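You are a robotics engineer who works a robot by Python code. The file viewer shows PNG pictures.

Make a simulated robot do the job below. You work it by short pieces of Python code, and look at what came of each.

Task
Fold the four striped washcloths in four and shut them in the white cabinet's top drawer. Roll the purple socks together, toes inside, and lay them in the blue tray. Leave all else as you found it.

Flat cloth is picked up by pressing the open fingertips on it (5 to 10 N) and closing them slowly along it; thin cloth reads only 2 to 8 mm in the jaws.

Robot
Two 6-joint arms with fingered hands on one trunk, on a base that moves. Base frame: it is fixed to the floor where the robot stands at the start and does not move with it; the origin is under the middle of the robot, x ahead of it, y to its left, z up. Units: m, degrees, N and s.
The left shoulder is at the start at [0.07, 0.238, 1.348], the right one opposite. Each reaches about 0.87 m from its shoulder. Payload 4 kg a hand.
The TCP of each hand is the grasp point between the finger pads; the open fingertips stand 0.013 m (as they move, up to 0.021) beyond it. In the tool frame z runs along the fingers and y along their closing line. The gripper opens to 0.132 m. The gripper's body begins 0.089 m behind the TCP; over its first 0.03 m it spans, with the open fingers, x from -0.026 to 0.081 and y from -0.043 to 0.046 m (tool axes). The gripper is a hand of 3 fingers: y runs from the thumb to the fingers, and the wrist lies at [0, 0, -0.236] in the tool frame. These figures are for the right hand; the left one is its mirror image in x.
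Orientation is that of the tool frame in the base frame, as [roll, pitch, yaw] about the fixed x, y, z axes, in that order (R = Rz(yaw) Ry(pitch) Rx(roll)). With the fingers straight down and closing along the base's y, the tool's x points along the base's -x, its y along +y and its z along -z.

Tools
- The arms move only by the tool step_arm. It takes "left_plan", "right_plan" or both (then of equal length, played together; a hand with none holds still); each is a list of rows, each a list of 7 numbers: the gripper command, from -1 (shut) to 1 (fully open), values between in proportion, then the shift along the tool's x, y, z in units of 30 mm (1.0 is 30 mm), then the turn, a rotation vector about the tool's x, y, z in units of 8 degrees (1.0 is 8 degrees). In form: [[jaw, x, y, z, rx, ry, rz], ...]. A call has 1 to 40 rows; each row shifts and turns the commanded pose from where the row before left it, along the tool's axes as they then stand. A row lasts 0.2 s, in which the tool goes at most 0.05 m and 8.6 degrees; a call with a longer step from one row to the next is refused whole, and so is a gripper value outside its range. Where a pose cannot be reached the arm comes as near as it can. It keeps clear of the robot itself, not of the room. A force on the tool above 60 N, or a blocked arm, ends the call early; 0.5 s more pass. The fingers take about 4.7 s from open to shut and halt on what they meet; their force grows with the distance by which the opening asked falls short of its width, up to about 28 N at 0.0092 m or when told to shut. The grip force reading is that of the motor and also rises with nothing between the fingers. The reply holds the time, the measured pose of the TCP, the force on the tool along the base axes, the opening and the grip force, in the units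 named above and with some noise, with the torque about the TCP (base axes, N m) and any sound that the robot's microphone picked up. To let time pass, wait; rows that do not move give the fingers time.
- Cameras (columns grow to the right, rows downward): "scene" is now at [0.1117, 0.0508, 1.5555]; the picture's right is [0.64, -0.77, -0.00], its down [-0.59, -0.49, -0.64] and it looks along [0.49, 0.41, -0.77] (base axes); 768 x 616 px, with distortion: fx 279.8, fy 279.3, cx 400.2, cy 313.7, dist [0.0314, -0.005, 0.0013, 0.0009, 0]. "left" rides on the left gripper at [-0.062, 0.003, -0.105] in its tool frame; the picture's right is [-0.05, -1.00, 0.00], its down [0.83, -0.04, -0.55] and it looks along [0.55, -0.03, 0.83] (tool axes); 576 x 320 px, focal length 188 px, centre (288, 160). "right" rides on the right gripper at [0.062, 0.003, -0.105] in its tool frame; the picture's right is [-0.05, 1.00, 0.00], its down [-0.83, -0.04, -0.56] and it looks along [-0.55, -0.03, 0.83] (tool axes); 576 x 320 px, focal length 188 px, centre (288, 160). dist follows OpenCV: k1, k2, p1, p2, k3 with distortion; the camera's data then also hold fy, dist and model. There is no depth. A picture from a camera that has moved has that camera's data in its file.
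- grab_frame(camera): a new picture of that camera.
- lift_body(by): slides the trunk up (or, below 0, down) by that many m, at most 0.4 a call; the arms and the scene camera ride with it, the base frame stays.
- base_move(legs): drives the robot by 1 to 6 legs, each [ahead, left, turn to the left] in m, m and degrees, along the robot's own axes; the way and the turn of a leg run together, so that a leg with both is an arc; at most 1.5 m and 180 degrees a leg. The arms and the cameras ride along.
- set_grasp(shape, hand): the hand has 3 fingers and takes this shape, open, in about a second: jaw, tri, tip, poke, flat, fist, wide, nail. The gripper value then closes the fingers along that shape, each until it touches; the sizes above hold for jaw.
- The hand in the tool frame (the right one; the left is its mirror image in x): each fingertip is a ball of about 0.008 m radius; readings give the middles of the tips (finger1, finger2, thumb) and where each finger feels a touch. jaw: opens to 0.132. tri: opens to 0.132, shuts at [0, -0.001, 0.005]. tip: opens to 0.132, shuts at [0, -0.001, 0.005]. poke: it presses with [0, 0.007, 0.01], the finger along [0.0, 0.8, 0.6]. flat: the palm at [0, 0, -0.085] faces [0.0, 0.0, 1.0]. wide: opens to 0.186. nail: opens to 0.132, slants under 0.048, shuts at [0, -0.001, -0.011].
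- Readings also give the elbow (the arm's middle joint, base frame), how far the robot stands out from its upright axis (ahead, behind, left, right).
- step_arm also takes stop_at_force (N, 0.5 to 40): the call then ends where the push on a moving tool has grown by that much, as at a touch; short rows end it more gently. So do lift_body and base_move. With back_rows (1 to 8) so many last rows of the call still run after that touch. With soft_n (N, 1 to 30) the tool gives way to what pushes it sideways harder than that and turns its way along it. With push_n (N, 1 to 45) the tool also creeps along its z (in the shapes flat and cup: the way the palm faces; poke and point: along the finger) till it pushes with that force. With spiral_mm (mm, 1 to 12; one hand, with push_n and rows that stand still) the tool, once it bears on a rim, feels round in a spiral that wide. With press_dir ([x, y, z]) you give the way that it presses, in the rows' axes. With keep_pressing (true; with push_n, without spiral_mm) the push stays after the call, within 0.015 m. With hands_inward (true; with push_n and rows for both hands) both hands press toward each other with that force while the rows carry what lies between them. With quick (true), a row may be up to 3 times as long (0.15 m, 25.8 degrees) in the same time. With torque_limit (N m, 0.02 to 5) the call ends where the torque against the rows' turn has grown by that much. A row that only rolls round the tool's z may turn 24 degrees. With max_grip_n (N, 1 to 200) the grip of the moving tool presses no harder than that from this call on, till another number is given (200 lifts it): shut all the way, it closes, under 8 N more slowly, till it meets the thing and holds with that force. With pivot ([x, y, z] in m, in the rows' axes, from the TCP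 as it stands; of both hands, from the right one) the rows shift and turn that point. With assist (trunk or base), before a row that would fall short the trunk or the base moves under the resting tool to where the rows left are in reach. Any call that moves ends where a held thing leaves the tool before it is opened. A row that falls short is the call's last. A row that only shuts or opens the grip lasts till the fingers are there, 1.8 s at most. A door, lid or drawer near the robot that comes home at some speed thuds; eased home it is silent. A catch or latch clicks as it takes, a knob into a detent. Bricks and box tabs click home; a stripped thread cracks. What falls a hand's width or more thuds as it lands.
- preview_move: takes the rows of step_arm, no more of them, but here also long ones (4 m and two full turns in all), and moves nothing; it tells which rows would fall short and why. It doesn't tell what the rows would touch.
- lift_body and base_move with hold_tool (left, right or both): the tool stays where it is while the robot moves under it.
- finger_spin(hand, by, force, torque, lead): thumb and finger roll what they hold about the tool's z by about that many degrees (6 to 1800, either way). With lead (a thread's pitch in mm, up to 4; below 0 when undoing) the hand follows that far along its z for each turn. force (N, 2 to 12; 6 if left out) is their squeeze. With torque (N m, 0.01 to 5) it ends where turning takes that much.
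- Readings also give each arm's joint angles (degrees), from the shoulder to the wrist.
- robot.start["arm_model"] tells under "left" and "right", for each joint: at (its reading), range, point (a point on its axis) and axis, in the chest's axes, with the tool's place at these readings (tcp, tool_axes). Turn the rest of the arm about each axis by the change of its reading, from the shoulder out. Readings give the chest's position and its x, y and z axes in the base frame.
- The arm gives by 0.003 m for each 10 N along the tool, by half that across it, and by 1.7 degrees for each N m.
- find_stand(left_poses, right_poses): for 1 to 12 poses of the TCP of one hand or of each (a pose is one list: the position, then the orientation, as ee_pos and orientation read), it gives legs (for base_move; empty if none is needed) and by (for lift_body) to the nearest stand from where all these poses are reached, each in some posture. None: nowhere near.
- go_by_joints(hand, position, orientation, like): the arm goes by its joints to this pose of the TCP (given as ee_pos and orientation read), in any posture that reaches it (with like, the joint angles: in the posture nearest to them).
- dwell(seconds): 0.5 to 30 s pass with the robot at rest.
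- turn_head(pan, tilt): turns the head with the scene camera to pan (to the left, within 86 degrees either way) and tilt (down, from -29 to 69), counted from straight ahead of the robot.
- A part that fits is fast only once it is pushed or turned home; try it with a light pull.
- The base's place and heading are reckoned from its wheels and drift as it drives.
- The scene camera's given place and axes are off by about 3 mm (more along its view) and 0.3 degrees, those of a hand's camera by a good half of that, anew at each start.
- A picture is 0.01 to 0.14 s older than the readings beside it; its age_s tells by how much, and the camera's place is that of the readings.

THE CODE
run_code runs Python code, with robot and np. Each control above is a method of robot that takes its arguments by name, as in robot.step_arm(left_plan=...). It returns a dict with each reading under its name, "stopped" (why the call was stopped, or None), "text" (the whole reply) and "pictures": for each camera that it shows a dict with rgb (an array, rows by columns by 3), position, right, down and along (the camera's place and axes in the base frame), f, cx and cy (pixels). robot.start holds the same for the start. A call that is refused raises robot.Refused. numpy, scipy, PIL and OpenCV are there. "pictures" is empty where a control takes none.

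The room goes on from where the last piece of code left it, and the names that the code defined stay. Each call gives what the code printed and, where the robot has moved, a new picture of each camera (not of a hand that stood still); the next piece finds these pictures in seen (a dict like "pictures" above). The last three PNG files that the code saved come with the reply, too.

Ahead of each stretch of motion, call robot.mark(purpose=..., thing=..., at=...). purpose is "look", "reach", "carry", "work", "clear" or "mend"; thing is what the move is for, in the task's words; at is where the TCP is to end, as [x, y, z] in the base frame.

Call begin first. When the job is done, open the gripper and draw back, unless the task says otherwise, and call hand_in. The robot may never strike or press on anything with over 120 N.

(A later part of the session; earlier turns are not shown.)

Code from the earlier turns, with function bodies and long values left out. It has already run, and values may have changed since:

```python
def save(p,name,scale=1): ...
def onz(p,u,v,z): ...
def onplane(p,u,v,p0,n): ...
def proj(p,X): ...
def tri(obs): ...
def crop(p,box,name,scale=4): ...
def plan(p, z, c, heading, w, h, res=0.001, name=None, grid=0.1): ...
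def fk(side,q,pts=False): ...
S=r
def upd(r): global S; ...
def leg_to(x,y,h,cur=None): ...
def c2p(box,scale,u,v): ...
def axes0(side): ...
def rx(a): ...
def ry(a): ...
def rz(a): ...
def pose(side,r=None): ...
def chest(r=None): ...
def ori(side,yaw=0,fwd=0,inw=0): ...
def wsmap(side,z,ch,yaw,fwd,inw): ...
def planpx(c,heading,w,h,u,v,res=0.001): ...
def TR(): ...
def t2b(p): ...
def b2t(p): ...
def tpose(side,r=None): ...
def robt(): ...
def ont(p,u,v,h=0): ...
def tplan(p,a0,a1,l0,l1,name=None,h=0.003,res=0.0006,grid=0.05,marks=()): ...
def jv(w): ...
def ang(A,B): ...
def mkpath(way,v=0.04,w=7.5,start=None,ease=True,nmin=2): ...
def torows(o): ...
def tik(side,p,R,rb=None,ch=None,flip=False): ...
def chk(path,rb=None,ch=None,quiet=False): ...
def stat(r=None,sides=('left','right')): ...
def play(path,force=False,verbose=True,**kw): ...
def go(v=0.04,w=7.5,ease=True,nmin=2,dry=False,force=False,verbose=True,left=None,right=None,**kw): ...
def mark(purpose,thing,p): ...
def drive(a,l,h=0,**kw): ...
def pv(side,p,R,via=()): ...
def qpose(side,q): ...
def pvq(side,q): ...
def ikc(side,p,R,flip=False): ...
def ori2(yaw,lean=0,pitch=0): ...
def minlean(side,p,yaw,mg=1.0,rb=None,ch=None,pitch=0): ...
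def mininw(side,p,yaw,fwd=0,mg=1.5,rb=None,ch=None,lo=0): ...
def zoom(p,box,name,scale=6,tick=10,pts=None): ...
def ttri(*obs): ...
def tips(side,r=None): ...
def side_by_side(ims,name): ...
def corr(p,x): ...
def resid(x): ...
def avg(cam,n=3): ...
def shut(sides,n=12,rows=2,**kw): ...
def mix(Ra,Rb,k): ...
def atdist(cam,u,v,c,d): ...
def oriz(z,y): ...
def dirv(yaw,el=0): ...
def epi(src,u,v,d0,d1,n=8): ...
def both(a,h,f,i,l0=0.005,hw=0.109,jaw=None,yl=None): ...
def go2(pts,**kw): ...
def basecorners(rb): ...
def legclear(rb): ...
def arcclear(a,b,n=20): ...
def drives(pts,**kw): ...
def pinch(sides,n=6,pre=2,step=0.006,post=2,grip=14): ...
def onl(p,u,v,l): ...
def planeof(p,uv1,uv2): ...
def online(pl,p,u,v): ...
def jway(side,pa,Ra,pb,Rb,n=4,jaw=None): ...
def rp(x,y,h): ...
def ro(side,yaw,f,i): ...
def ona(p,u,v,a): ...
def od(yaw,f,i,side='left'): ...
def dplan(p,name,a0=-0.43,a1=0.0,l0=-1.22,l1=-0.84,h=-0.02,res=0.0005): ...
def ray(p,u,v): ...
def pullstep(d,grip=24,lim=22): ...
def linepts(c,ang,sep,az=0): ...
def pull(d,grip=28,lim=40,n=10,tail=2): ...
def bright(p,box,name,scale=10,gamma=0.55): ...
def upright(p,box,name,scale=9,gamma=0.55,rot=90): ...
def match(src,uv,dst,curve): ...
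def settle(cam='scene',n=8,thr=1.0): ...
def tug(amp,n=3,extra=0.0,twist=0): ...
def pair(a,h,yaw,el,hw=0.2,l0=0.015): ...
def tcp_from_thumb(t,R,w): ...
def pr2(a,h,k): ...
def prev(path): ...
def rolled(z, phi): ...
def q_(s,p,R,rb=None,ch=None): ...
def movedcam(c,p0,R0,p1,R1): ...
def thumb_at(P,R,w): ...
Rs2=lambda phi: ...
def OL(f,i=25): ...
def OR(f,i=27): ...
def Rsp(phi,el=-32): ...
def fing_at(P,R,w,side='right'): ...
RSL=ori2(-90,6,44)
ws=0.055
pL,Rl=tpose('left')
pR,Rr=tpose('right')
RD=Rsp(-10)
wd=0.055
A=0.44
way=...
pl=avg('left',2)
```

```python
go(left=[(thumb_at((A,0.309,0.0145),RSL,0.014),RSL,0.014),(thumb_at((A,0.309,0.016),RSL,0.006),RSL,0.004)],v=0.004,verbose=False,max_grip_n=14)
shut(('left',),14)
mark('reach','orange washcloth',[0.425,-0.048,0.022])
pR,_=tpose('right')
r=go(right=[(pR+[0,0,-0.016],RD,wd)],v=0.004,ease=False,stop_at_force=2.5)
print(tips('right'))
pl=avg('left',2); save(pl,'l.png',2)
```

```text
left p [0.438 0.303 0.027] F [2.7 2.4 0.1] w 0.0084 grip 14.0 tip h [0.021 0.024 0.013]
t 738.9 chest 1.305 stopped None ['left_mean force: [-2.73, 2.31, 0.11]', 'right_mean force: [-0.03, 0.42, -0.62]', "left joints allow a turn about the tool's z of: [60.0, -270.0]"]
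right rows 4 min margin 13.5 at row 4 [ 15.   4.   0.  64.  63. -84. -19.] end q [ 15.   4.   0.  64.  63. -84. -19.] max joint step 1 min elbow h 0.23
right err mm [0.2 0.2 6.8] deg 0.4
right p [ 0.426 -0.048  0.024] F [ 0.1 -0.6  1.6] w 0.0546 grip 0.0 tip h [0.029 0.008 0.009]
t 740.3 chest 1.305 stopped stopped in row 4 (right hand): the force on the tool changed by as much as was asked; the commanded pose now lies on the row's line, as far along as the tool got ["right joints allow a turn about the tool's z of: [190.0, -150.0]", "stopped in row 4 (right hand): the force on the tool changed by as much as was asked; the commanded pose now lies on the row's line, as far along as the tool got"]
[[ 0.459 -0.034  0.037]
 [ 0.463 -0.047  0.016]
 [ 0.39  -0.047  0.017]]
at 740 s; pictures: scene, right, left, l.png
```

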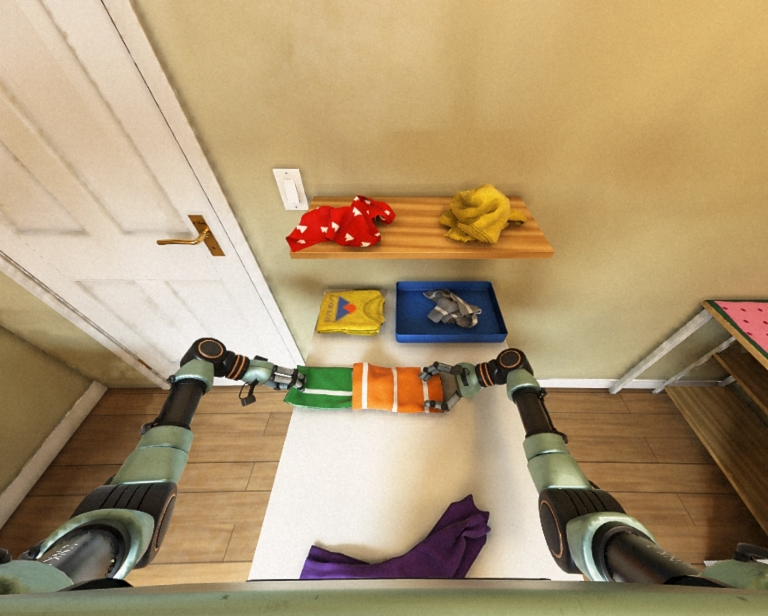

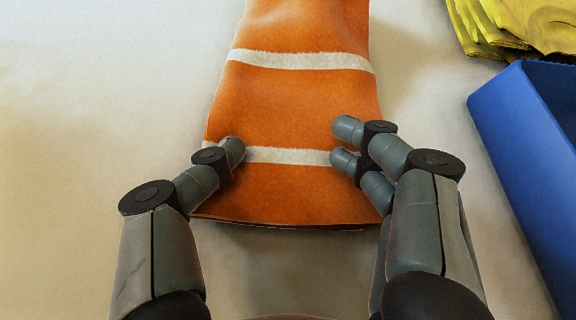

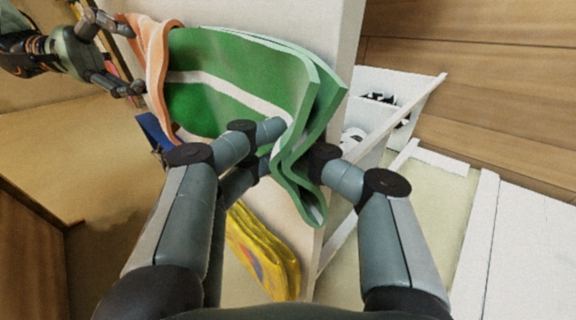

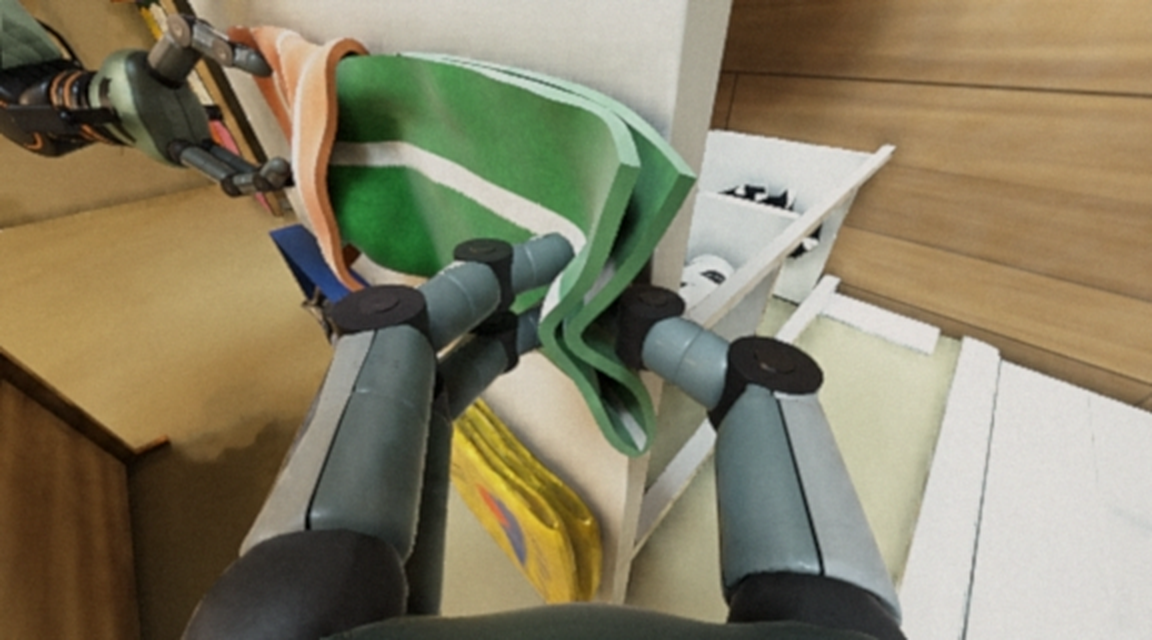

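```python
pL,_=tpose('left'); pR,_=tpose('right'); RSL2=ori2(-90,4,46)
mark('carry','orange washcloth',pR+[-0.03,-0.255,0])
go(left=[(pL+[0,-0.003,0.005],RSL,0),(pL+[-0.008,-0.07,0.008],RSL2,0)],right=[(pR+[0,0,-0.0012],RD,wd),(pR+[-0.008,-0.066,-0.0012],RD,wd)],v=0.014)
pr=avg('right',2); save(pr,'r.png',2)
p=avg('scene',3); tplan(p,0.30,0.62,-0.36,0.38,'a.png',h=0.01,res=0.0006)
```

```text
left rows 8 min margin 25.5 at row 8 [ 15.  18.   0.  72.  64. -89. -99.] end q [ 15.  18.   0.  72.  64. -89. -99.] max joint step 1 min elbow h 0.24
right rows 8 min margin 13.5 at row 1 [ 15.   4.   0.  66.  62. -85. -18.] end q [ 14.  12.   0.  65.  70. -87. -20.] max joint step 2 min elbow h 0.23
left err mm [-0.3 -0.2  0.7] deg 0.3
right err mm [-0.4  0.1  0.5] deg 0.4
left p [0.43  0.232 0.036] F [2.5 2.7 0.3] w 0.0081 grip 14.2 tip h [0.031 0.033 0.021]
right p [ 0.417 -0.113  0.023] F [0.4 0.9 2.9] w 0.0549 grip 0.0 tip h [0.028 0.008 0.008]
t 742.4 chest 1.305 stopped None ["left joints allow a turn about the tool's z of: [70.0, -270.0]", "right joints allow a turn about the tool's z of: [190.0, -150.0]"]
at 742 s; pictures: scene, right, left, r.png, a.png
```

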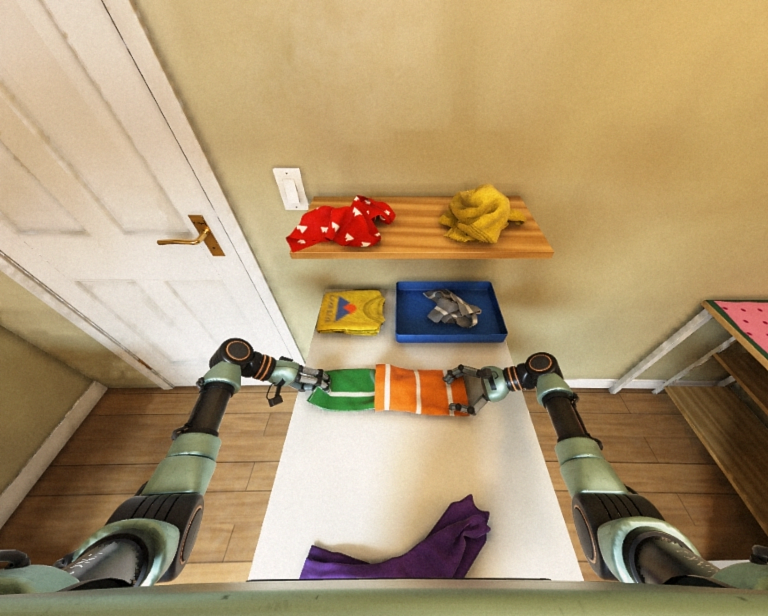

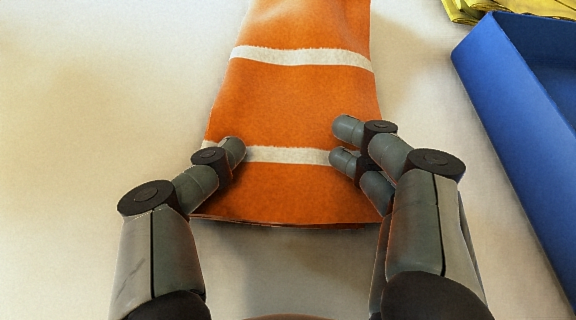

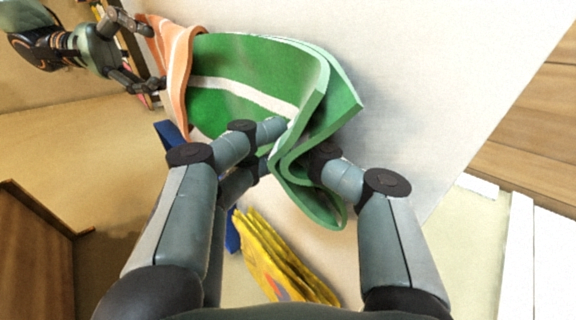

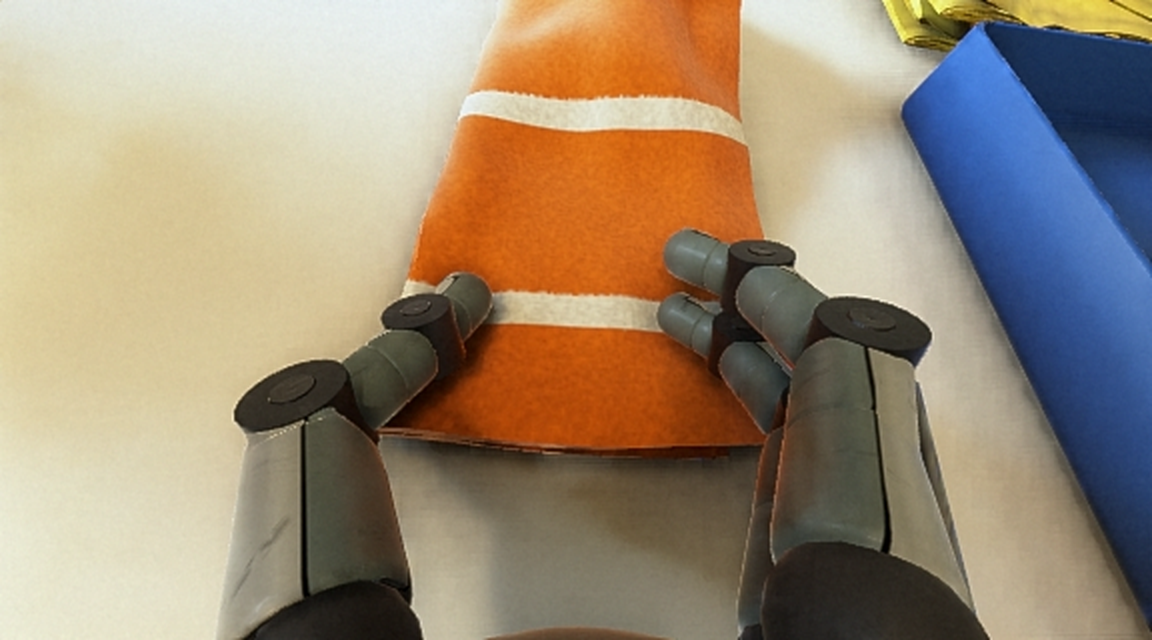

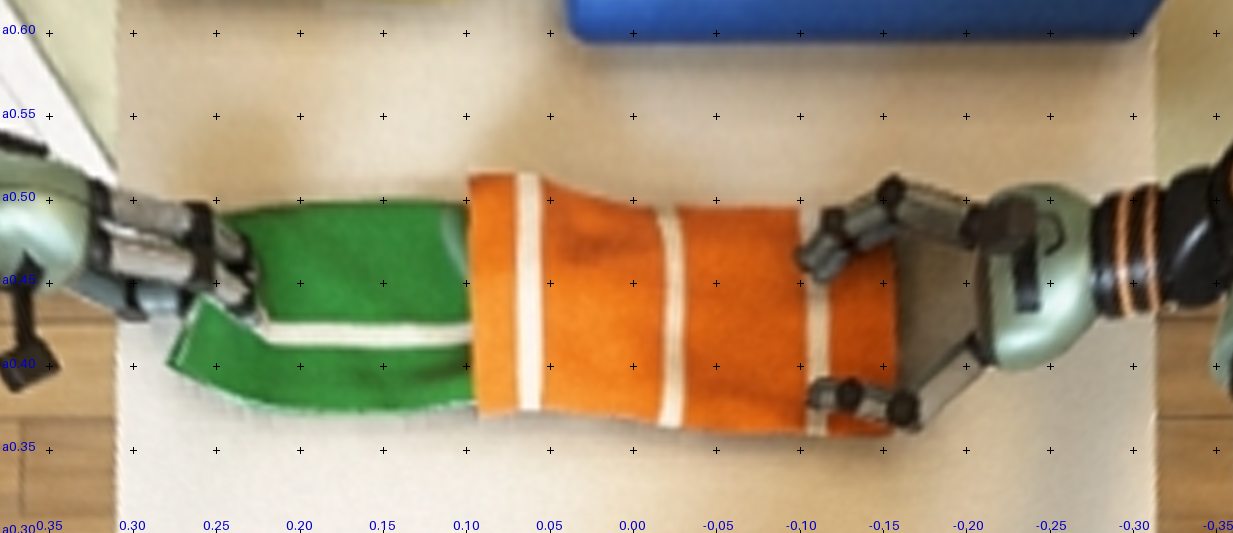

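```python
pL,_=tpose('left'); pR,_=tpose('right'); RSL3=ori2(-90,2,54)
go(left=[(pL+[0.0,-0.183,0.006],RSL3,0)],right=[(pR+[0.003,-0.184,-0.0005],RD,wd)],v=0.02)
pr=avg('right',2); tplan(pr,0.33,0.53,-0.40,-0.2,'b.png',h=0.005,res=0.0003)
p=avg('scene',3); tplan(p,0.30,0.62,-0.40,0.2,'a.png',h=0.01,res=0.0006)
```

```text
left rows 12 min margin 6.4 at row 12 [ 15.  -3.   0.  72.  51. -86. -94.] end q [ 15.  -3.   0.  72.  51. -86. -94.] max joint step 2 min elbow h 0.23
right rows 12 min margin 10.5 at row 12 [ 30.  28.   0.  30.  77. -96. -43.] end q [ 30.  28.   0.  30.  77. -96. -43.] max joint step 5 min elbow h 0.23
left err mm [-0.4 -0.9 -0.9] deg 0.3
right err mm [ 0.3 -1.3  0.5] deg 0.1
left p [0.43  0.048 0.041] F [ 3.   2.7 -0.2] w 0.0073 grip 13.2 tip h [0.038 0.039 0.026]
right p [ 0.42  -0.299  0.023] F [0.8 0.8 2.7] w 0.0554 grip 0.0 tip h [0.028 0.008 0.008]
t 745.3 chest 1.305 stopped None ["left joints allow a turn about the tool's z of: [70.0, -260.0]", "right joints allow a turn about the tool's z of: [210.0, -130.0]"]
at 745 s; pictures: scene, right, left, b.png, a.png
```

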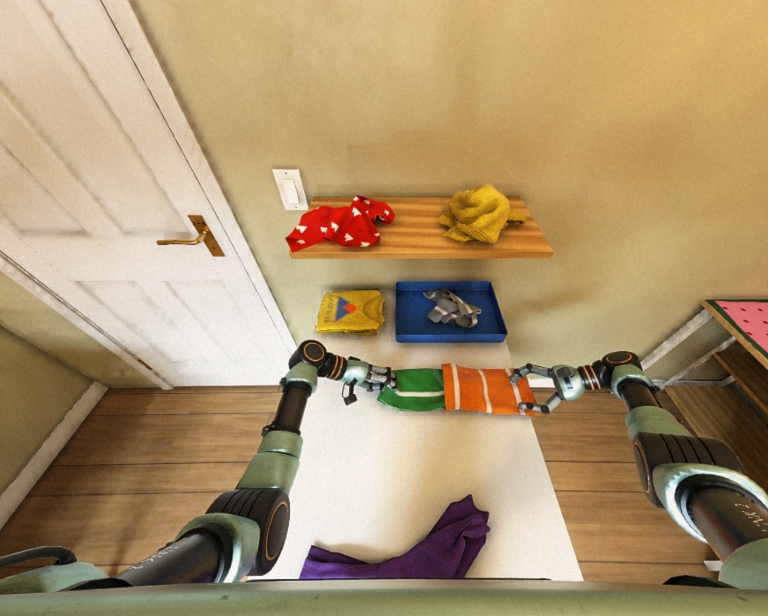

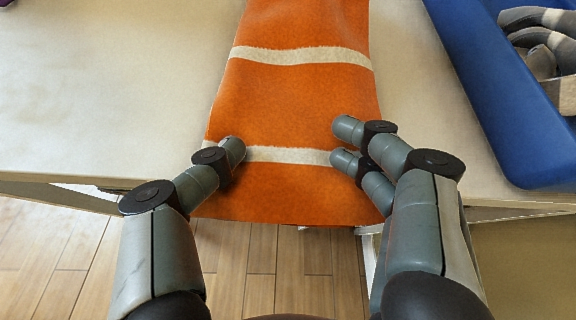

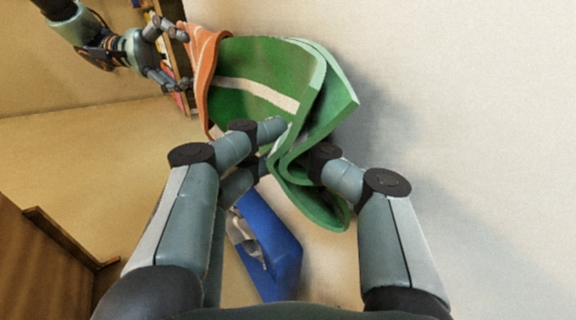

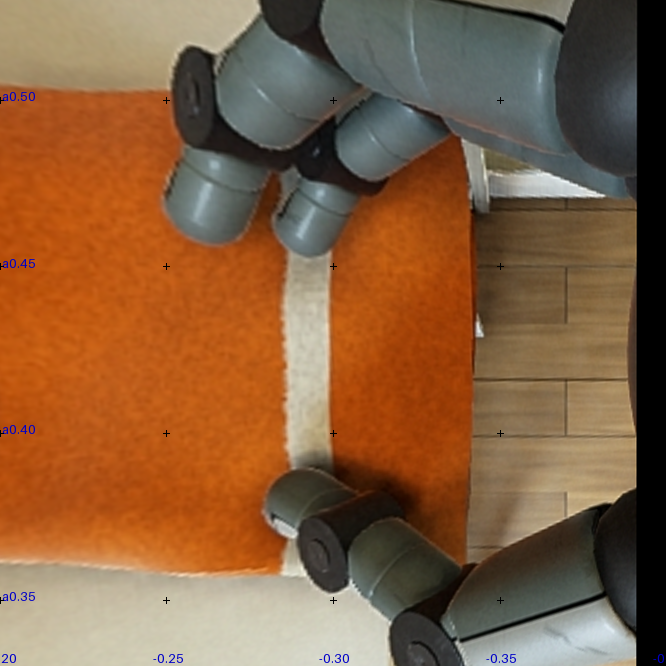

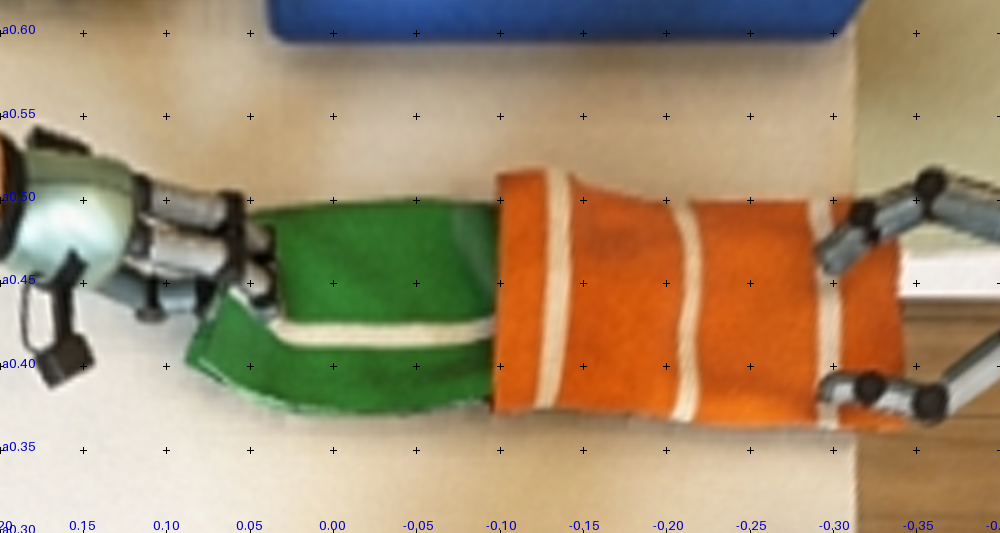

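```python
RSR=ori2(90,-8,44); A=0.422
pR,Rr=tpose('right')
mark('reach','orange washcloth',thumb_at((A,-0.362,-0.02),RSR,0.058))
go(right=[(pR+[-0.003,-0.012,0.025],Rr,0.056),(thumb_at((A-0.008,-0.36,0.025),mix(Rr,RSR,0.6),0.058),mix(Rr,RSR,0.6),0.058),(thumb_at((A,-0.362,-0.019),RSR,0.058),RSR,0.058)],v=0.02)
print(tips('right'))
pr=avg('right',3); save(pr,'r.png',2)
tplan(pr,0.33,0.53,-0.40,-0.2,'b.png',h=0.001,res=0.0003,marks=tips('right'))
```

```text
right rows 16 min margin 14.0 at row 1 [ 29.  29.   0.  34.  79. -97. -41.] end q [  20.   32.    0.   50.   74.  -88. -120.] max joint step 7 min elbow h 0.28
right err mm [-0.2  0.4  0.3] deg 0.5
right p [ 0.418 -0.337  0.01 ] F [ 0.3  0.1 -0.3] w 0.0568 grip 0.1 tip h [ 0.021  0.024 -0.026]
t 749.7 chest 1.305 stopped None ["right joints allow a turn about the tool's z of: [290.0, -50.0]"]
[[ 0.403 -0.308  0.029]
 [ 0.427 -0.307  0.032]
 [ 0.422 -0.362 -0.018]]
at 750 s; pictures: scene, right, r.png, b.png
```

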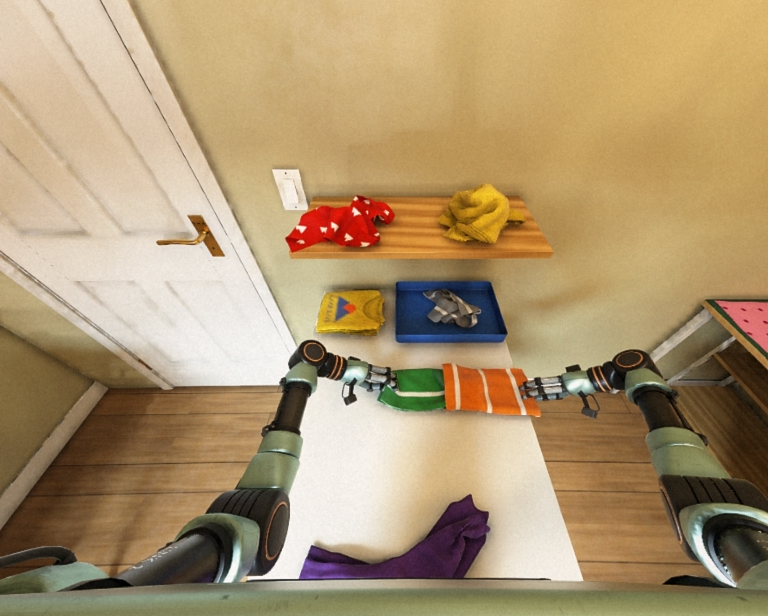

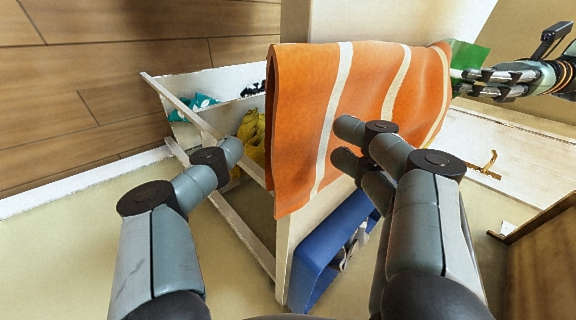

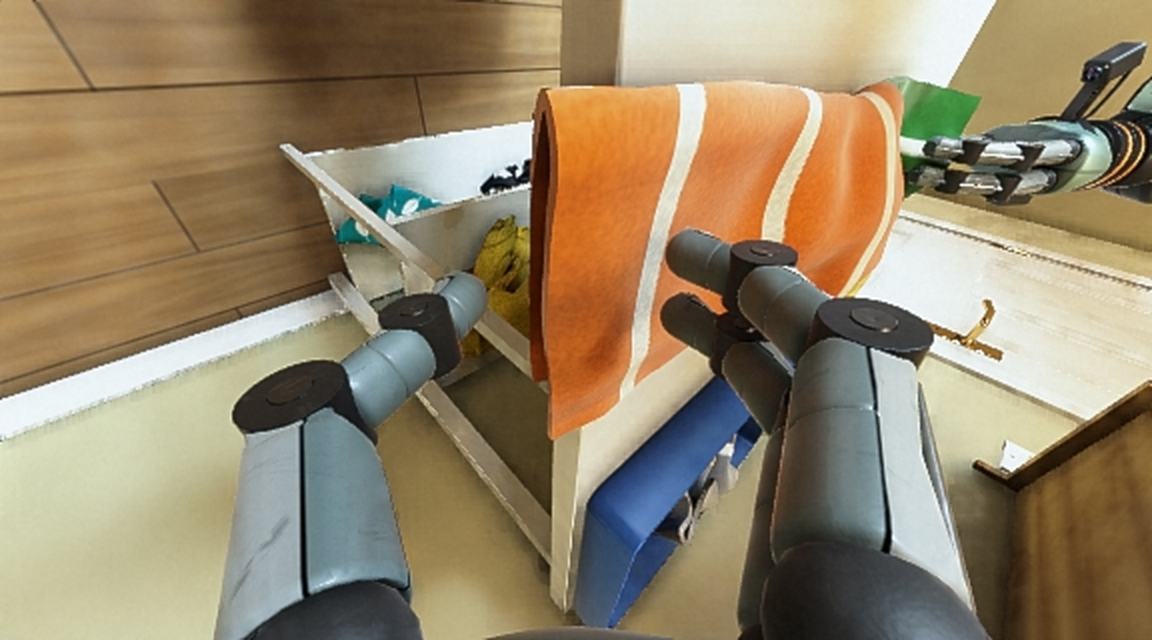

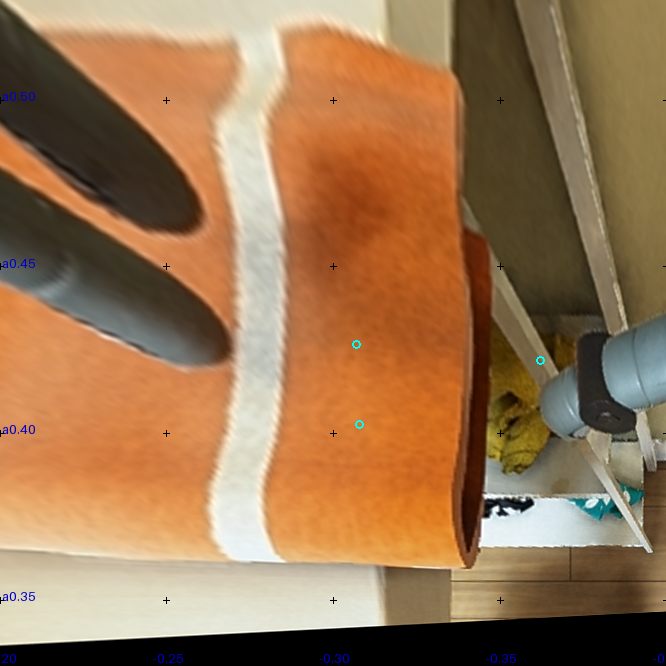

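```python
ps=avg('scene',5); zoom(ps,(490,355,560,425),'z.png',12); zoom(pr,(250,30,330,230),'r.png',5)
for h in (0.002,-0.004,-0.01,-0.016):
    print(h,ont(pr,267,189,h),ont(pr,277,219,h),ont(pr,270,45,h))
```

```text
0.002 [ 0.455 -0.346  0.002] [ 0.507 -0.335  0.002] [ 0.36  -0.342  0.002]
-0.004 [ 0.464 -0.342 -0.004] [ 0.519 -0.33  -0.004] [ 0.361 -0.337 -0.004]
-0.01 [ 0.472 -0.337 -0.01 ] [ 0.531 -0.324 -0.01 ] [ 0.362 -0.332 -0.01 ]
-0.016 [ 0.48  -0.333 -0.016] [ 0.544 -0.319 -0.016] [ 0.363 -0.327 -0.016]
at 750 s; pictures: z.png, r.png
```

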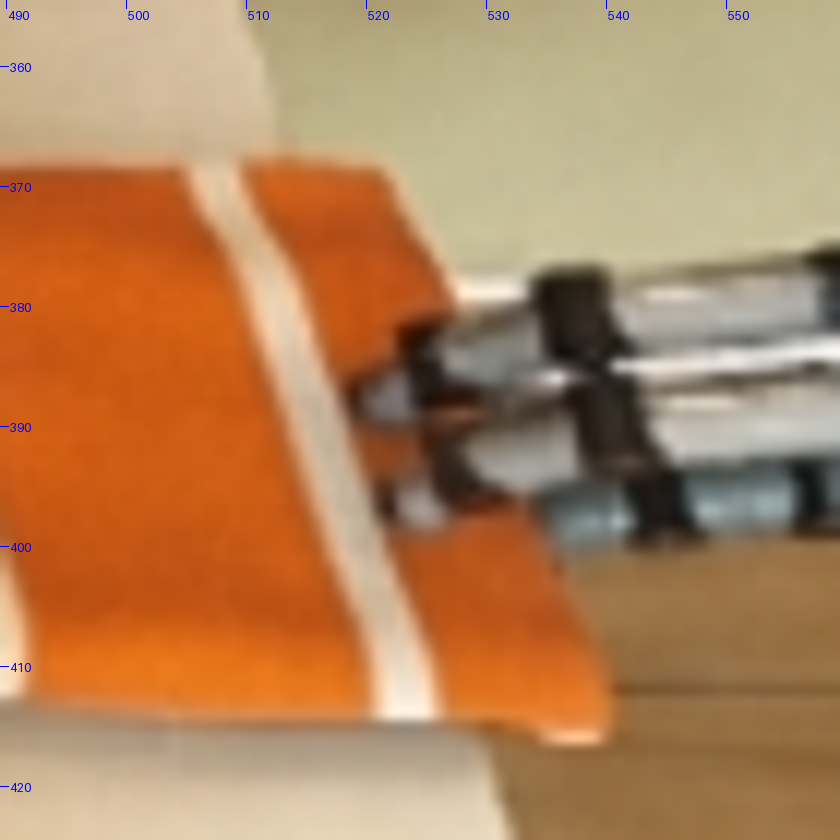

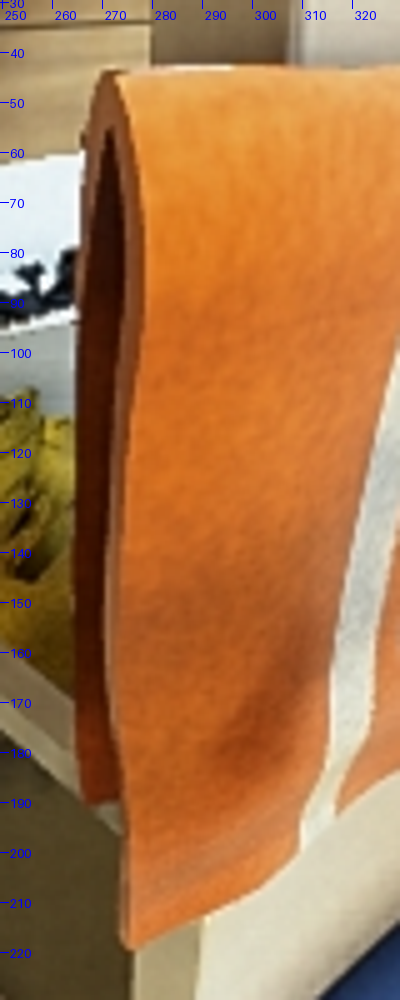

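```python
print(ttri((ps,521,368.5),(pr,276,219)))
def Rq(phi,el=-24,yaw=80): return rolled(dirv(yaw,el),phi)
for yaw,el in ((88,-30),(80,-24),(75,-20),(70,-20)):
    print(yaw,el,[q_('right',fing_at(P,Rq(ph,el,yaw),w_),Rq(ph,el,yaw)) for P,ph,w_ in (((0.49,-0.331,-0.036),40,0.07),((0.455,-0.305,0.016),10,0.06),((0.455,-0.305,0.012),-10,0.055),((0.455,-0.305,0.012),-7,0.09))])
print(S['chest position'], S['right_elbow'] if 'right_elbow' in S else [k for k in S])
```

```text
(array([ 0.505, -0.337,  0.002]), array([0., 0.]))
88 -30 ['none', '[ 30  29   0  31  79 -98 -22] m11', 'none', '[ 28  29   0  31  81 -97 -42] m11']
80 -24 ['none', '[ 25  30   0  34  91 -94 -20] m14', '[ 31  29   0  20  87 -94 -48] m-0', '[ 22  30   0  34  92 -93 -39] m14']
75 -20 ['none', '[ 21  30   0  35  98 -91 -19] m15', '[ 27  29   0  23  95 -93 -46] m3', '[ 19  30   0  35  99 -91 -38] m15']
70 -20 ['none', '[ 14  31   0  45 103 -85 -14] m25', '[ 17  30   0  38 102 -86 -39] m18', '[ 12  30   0  45 104 -84 -33] m25']
[-0.5796, 0.5992, 1.3052] [-0.19, 0.82, 1.06]
at 750 s; pictures: none, as the robot has not moved
```

```python
rb=(-0.06,-0.026,0)
print(arcclear(tuple(robt()),rb))
yaw,el=78,-22
print([q_('right',fing_at(P,Rq(ph,el,yaw),w_),Rq(ph,el,yaw),rb) for P,ph,w_ in (((0.49,-0.331,-0.036),40,0.07),((0.455,-0.305,0.016),10,0.06),((0.455,-0.305,0.012),-10,0.055),((0.455,-0.305,0.012),-7,0.09))])
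yaw,el=72,-22
print([q_('right',fing_at(P,Rq(ph,el,yaw),w_),Rq(ph,el,yaw),rb) for P,ph,w_ in (((0.49,-0.331,-0.036),40,0.07),((0.455,-0.305,0.016),10,0.06),((0.455,-0.305,0.012),-10,0.055),((0.455,-0.305,0.012),-7,0.09))])
def pts_(P,R,w):
    T=fing_at(P,R,w); return np.round([T+R@np.array(v) for v in ([0.012,w/2+0.008,0.005],[-0.012,w/2+0.008,0.005],[0,-w/2-0.009,0.004],[0,-w/2-0.028,-0.025],[-0.012,w/2+0.027,-0.025])],3)
for ph in (40,55,70): print(ph,pts_((0.49,-0.331,-0.03),Rq(ph,el,yaw),0.06))
```

```text
0.025
['none', '[ 14  27   0  52  95 -87 -11] m28', '[ 16  26   0  46  95 -88 -35] m26', '[ 11  27   0  52  96 -87 -30] m28']
['none', '[  8  28   0  59  99 -80  -7] m35', '[  9  27   0  54  99 -81 -30] m34', '[  5  28   0  60 100 -79 -26] m36']
40 [[ 0.507 -0.329 -0.013]
 [ 0.49  -0.331 -0.03 ]
 [ 0.448 -0.295  0.025]
 [ 0.427 -0.312  0.047]
 [ 0.494 -0.366 -0.03 ]]
55 [[ 0.51  -0.332 -0.017]
 [ 0.49  -0.331 -0.03 ]
 [ 0.465 -0.296  0.035]
 [ 0.448 -0.313  0.061]
 [ 0.49  -0.366 -0.033]]
70 [[ 0.512 -0.335 -0.022]
 [ 0.49  -0.331 -0.03 ]
 [ 0.484 -0.3    0.041]
 [ 0.472 -0.317  0.069]
 [ 0.486 -0.366 -0.035]]
at 750 s; pictures: none, as the robot has not moved
```

```python
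yaw,el=70,-27
print([q_('right',fing_at(P,Rq(ph,el,yaw),w_),Rq(ph,el,yaw),rb) for P,ph,w_ in (((0.487,-0.355,-0.03),40,0.06),((0.487,-0.331,-0.03),40,0.06),((0.455,-0.305,0.016),10,0.06),((0.455,-0.305,0.012),-10,0.055),((0.455,-0.305,0.012),-7,0.09))])
print(pts_((0.487,-0.331,-0.03),Rq(40,el,yaw),0.06))
mark('work','orange washcloth',tpose('right')[0])
drive(*rb,hold_tool='both')
print(tpose('left')[0],tpose('right')[0],S['left_width'])
```

```text
['[ 29  26   0  26  89 -82  10] m6', '[ 23  25   0  36  90 -80  16] m16', '[  5  28   0  67  95 -75   0] m38', '[  6  28   0  63  95 -76 -23] m37', '[  2  28   0  68  96 -74 -19] m38']
[[ 0.504 -0.328 -0.014]
 [ 0.487 -0.331 -0.03 ]
 [ 0.448 -0.289  0.023]
 [ 0.427 -0.303  0.047]
 [ 0.49  -0.366 -0.027]]
robot at [-0.06 -0.02 -0.3 ] None
[0.43 0.05 0.04] [ 0.418 -0.336  0.01 ] 0.0073
at 752 s; pictures: scene
```

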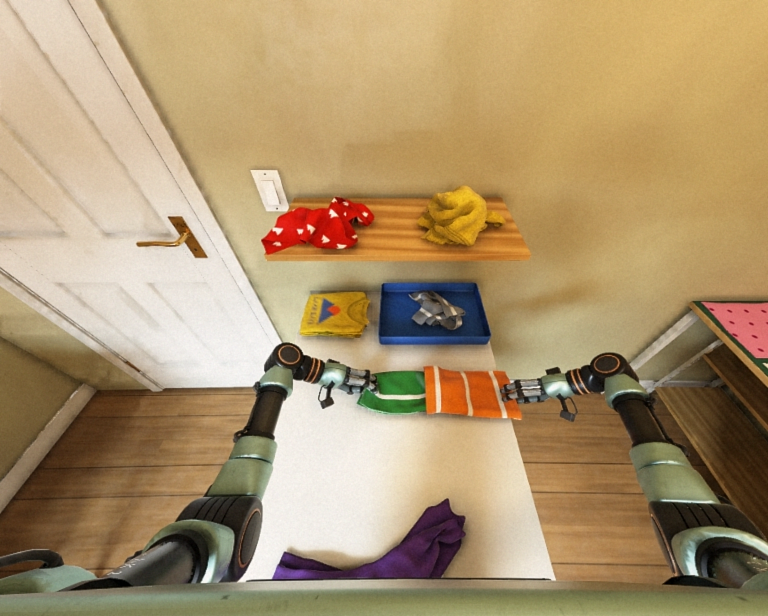

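```python
Q=lambda ph: Rq(ph,-27,70)
pR,Rr=tpose('right'); w=0.06
way=[(pR+[0.005,-0.03,0.012],mix(Rr,Q(-40),0.5),w),([0.44,-0.365,0.018],Q(-20),w),(fing_at((0.481,-0.358,-0.026),Q(40),w),Q(40),w),(fing_at((0.481,-0.3285,-0.029),Q(40),w),Q(40),w)]
go(right=way,v=0.02,w=8)
print(tips('right'))
way=[(fing_at(P,Q(ph),w),Q(ph),w) for P,ph in (((0.481,-0.3285,-0.005),38),((0.479,-0.322,0.013),34),((0.473,-0.312,0.016),26))]
go(right=way,v=0.008)
print(tips('right')); save(avg('right',2),'r.png',2)
ps=avg('scene',3); zoom(ps,(440,345,560,435),'z.png',9)
```

```text
right rows 23 min margin 7.6 at row 19 [ 28.  28.   0.  28.  90. -84.  -2.] end q [ 22.  25.   0.  38.  90. -80.  16.] max joint step 8 min elbow h 0.26
right err mm [ 0.6 -0.4  0.5] deg 0.2
right p [ 0.465 -0.311  0.004] F [ 0.7 -0.4 -0.7] w 0.0588 grip 0.2 tip h [-0.018 -0.036  0.017]
t 756.5 chest 1.305 stopped None ["right joints allow a turn about the tool's z of: [150.0, -190.0]"]
[[ 0.498 -0.325 -0.01 ]
 [ 0.481 -0.328 -0.028]
 [ 0.442 -0.287  0.025]]
right rows 9 min margin 20.0 at row 1 [ 21.  25.   0.  40.  90. -80.  17.] end q [ 11.  28.   0.  61.  93. -78.  16.] max joint step 4 min elbow h 0.25
right err mm [-0.7  0.5 -0.5] deg 0.2
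right p [ 0.448 -0.294  0.042] F [ 0.6 -0.6 -0.8] w 0.0596 grip 0.1 tip h [0.026 0.007 0.048]
t 758.8 chest 1.305 stopped None ["right joints allow a turn about the tool's z of: [150.0, -180.0]"]
[[ 0.486 -0.306  0.034]
 [ 0.472 -0.312  0.016]
 [ 0.419 -0.271  0.056]]
at 759 s; pictures: scene, right, r.png, z.png
```

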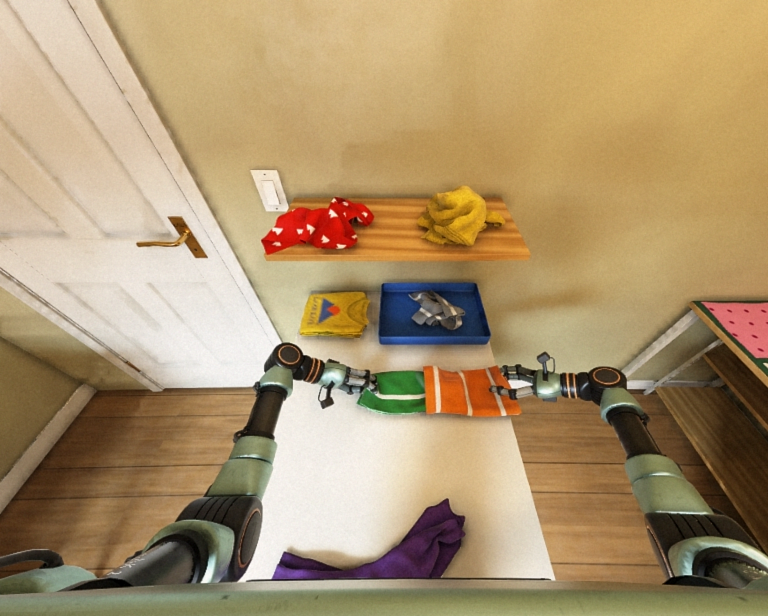

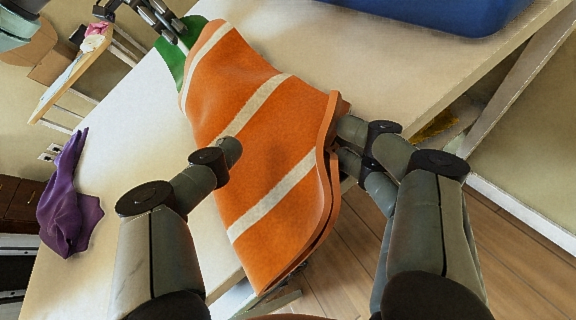

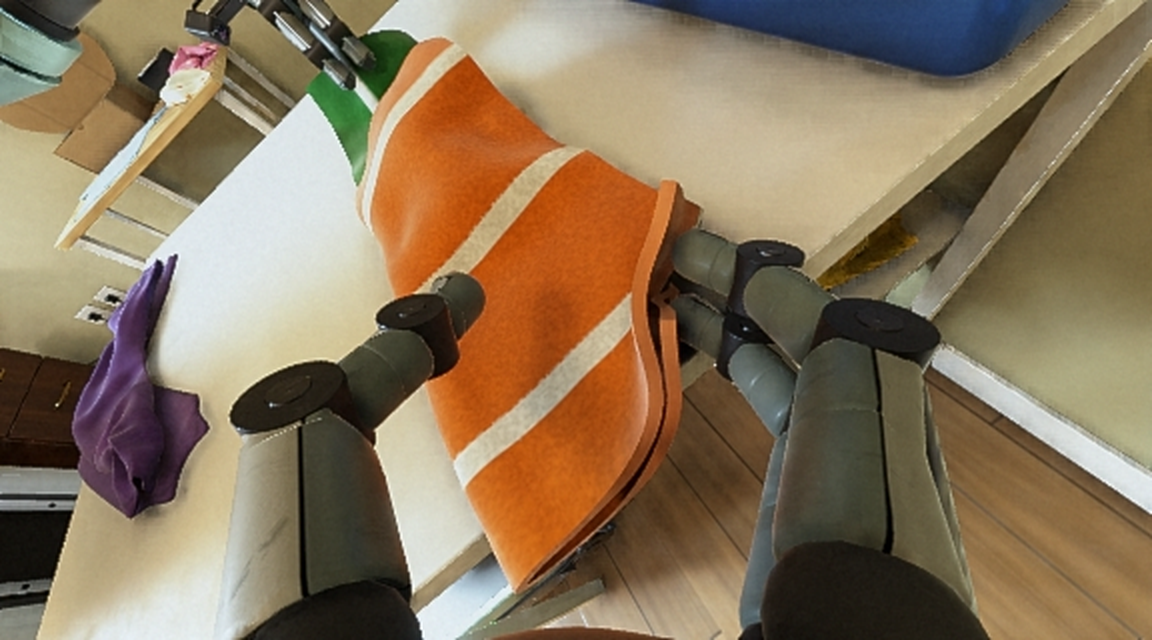

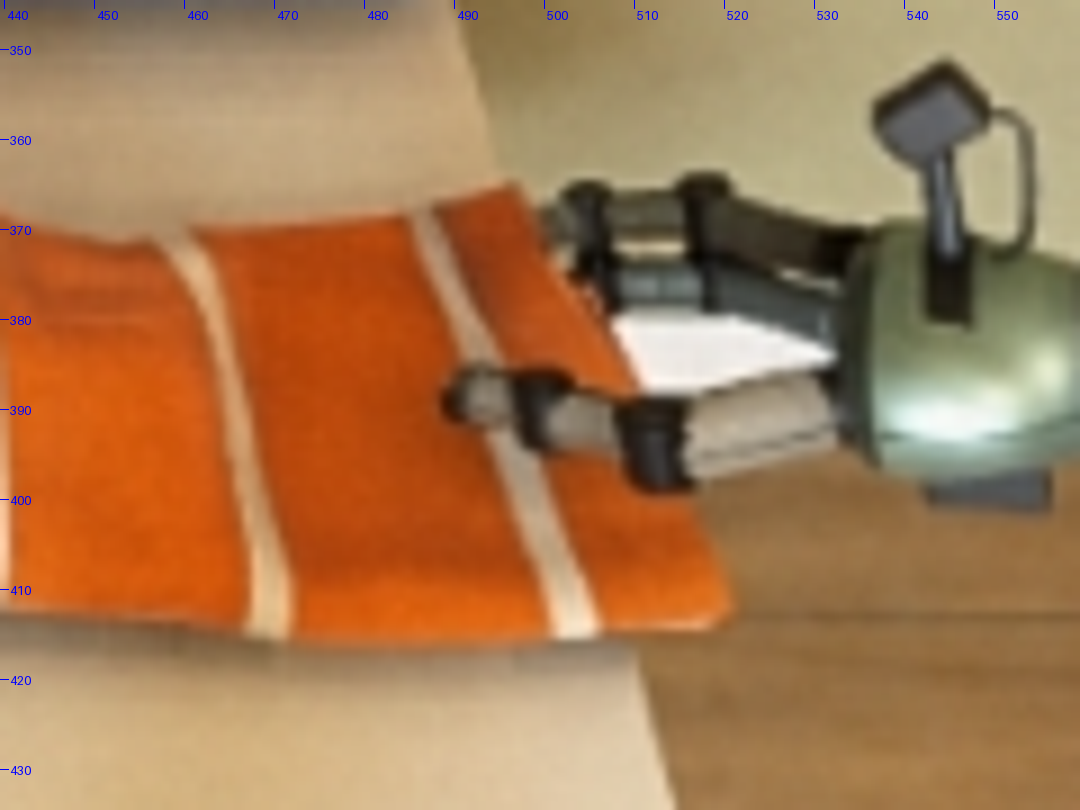

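```python
way=[(fing_at(P,Q(ph),w),Q(ph),w) for P,ph in (((0.483,-0.309,0.017),6),)]
go(right=way,v=0.005,w=4)
print(tips('right')); pr=avg('right',2); zoom(pr,(200,40,420,290),'r.png',4)
```

```text
right rows 8 min margin 36.0 at row 8 [ 12.  27.   0.  59.  92. -78.  -6.] end q [ 12.  27.   0.  59.  92. -78.  -6.] max joint step 3 min elbow h 0.25
right err mm [ 0.2 -0.6 -0.2] deg 0.4
right p [ 0.45  -0.295  0.033] F [ 0.4 -0.2 -0.7] w 0.0596 grip 0.0 tip h [0.03  0.009 0.027]
t 760.8 chest 1.305 stopped None ["right joints allow a turn about the tool's z of: [170.0, -160.0]"]
[[ 0.489 -0.3    0.038]
 [ 0.483 -0.309  0.017]
 [ 0.415 -0.276  0.035]]
at 761 s; pictures: scene, right, r.png
```

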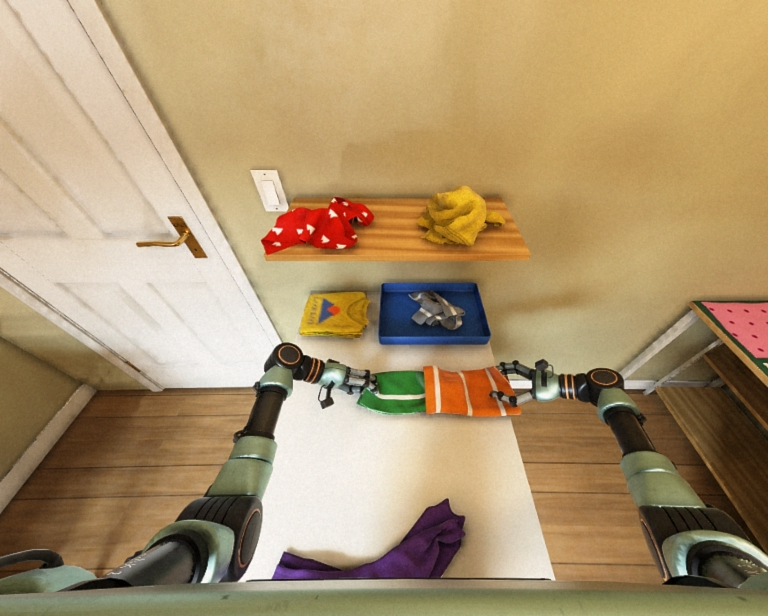

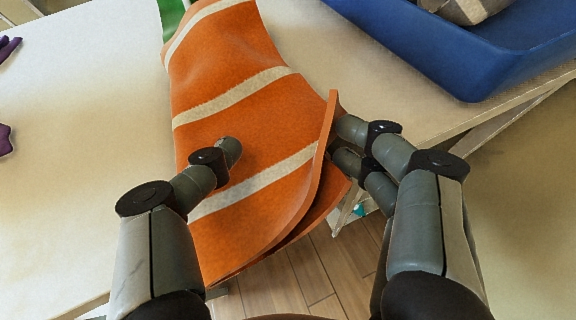

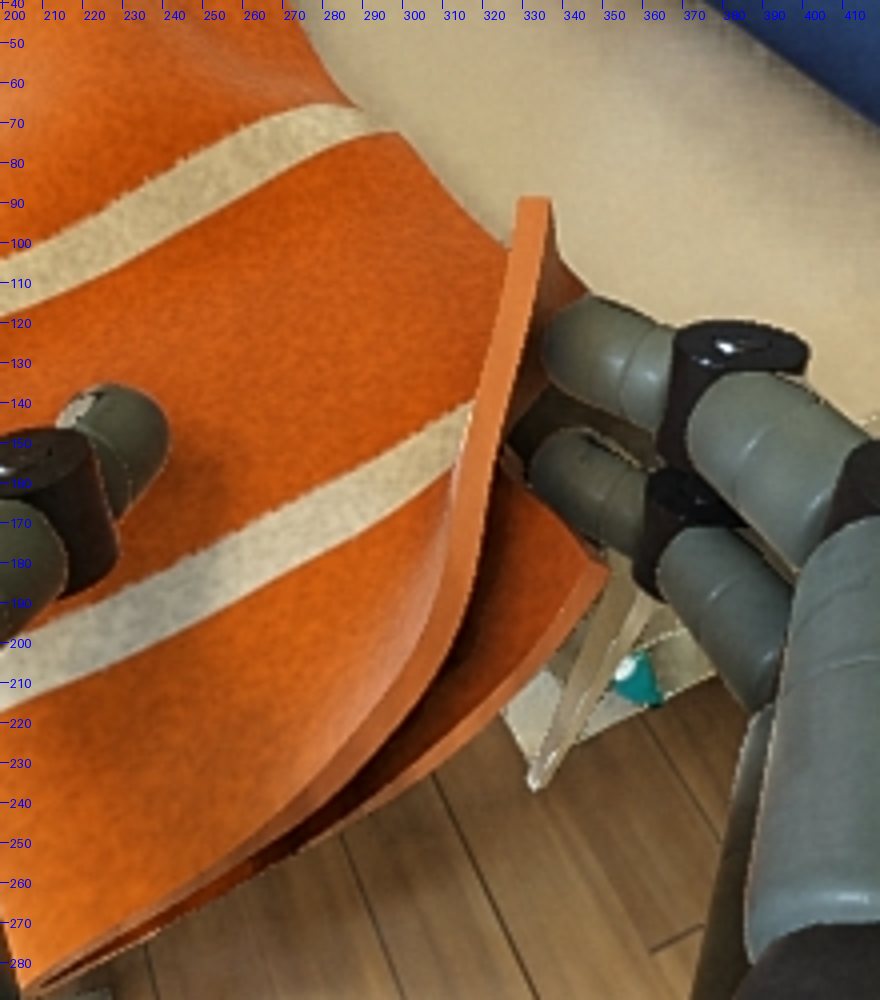

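```python
way=[(fing_at(P,Q(ph),w),Q(ph),w) for P,ph in (((0.487,-0.305,0.028),-4),)]
go(right=way,v=0.005,w=4)
print(tips('right')); pr=avg('right',2); zoom(pr,(200,40,420,290),'r.png',4)
```

```text
right rows 5 min margin 36.0 at row 1 [ 12.  27.   0.  58.  93. -78.  -8.] end q [ 12.  27.   0.  60.  92. -78. -15.] max joint step 2 min elbow h 0.25
right err mm [ 0.3  0.  -0.3] deg 0.4
right p [ 0.451 -0.292  0.038] F [ 0.6 -0.3 -0.7] w 0.0596 grip 0.1 tip h [0.041 0.02  0.026]
t 762.1 chest 1.305 stopped None ["right joints allow a turn about the tool's z of: [180.0, -150.0]"]
[[ 0.49  -0.294  0.049]
 [ 0.487 -0.305  0.028]
 [ 0.415 -0.276  0.034]]
at 762 s; pictures: scene, right, r.png
```

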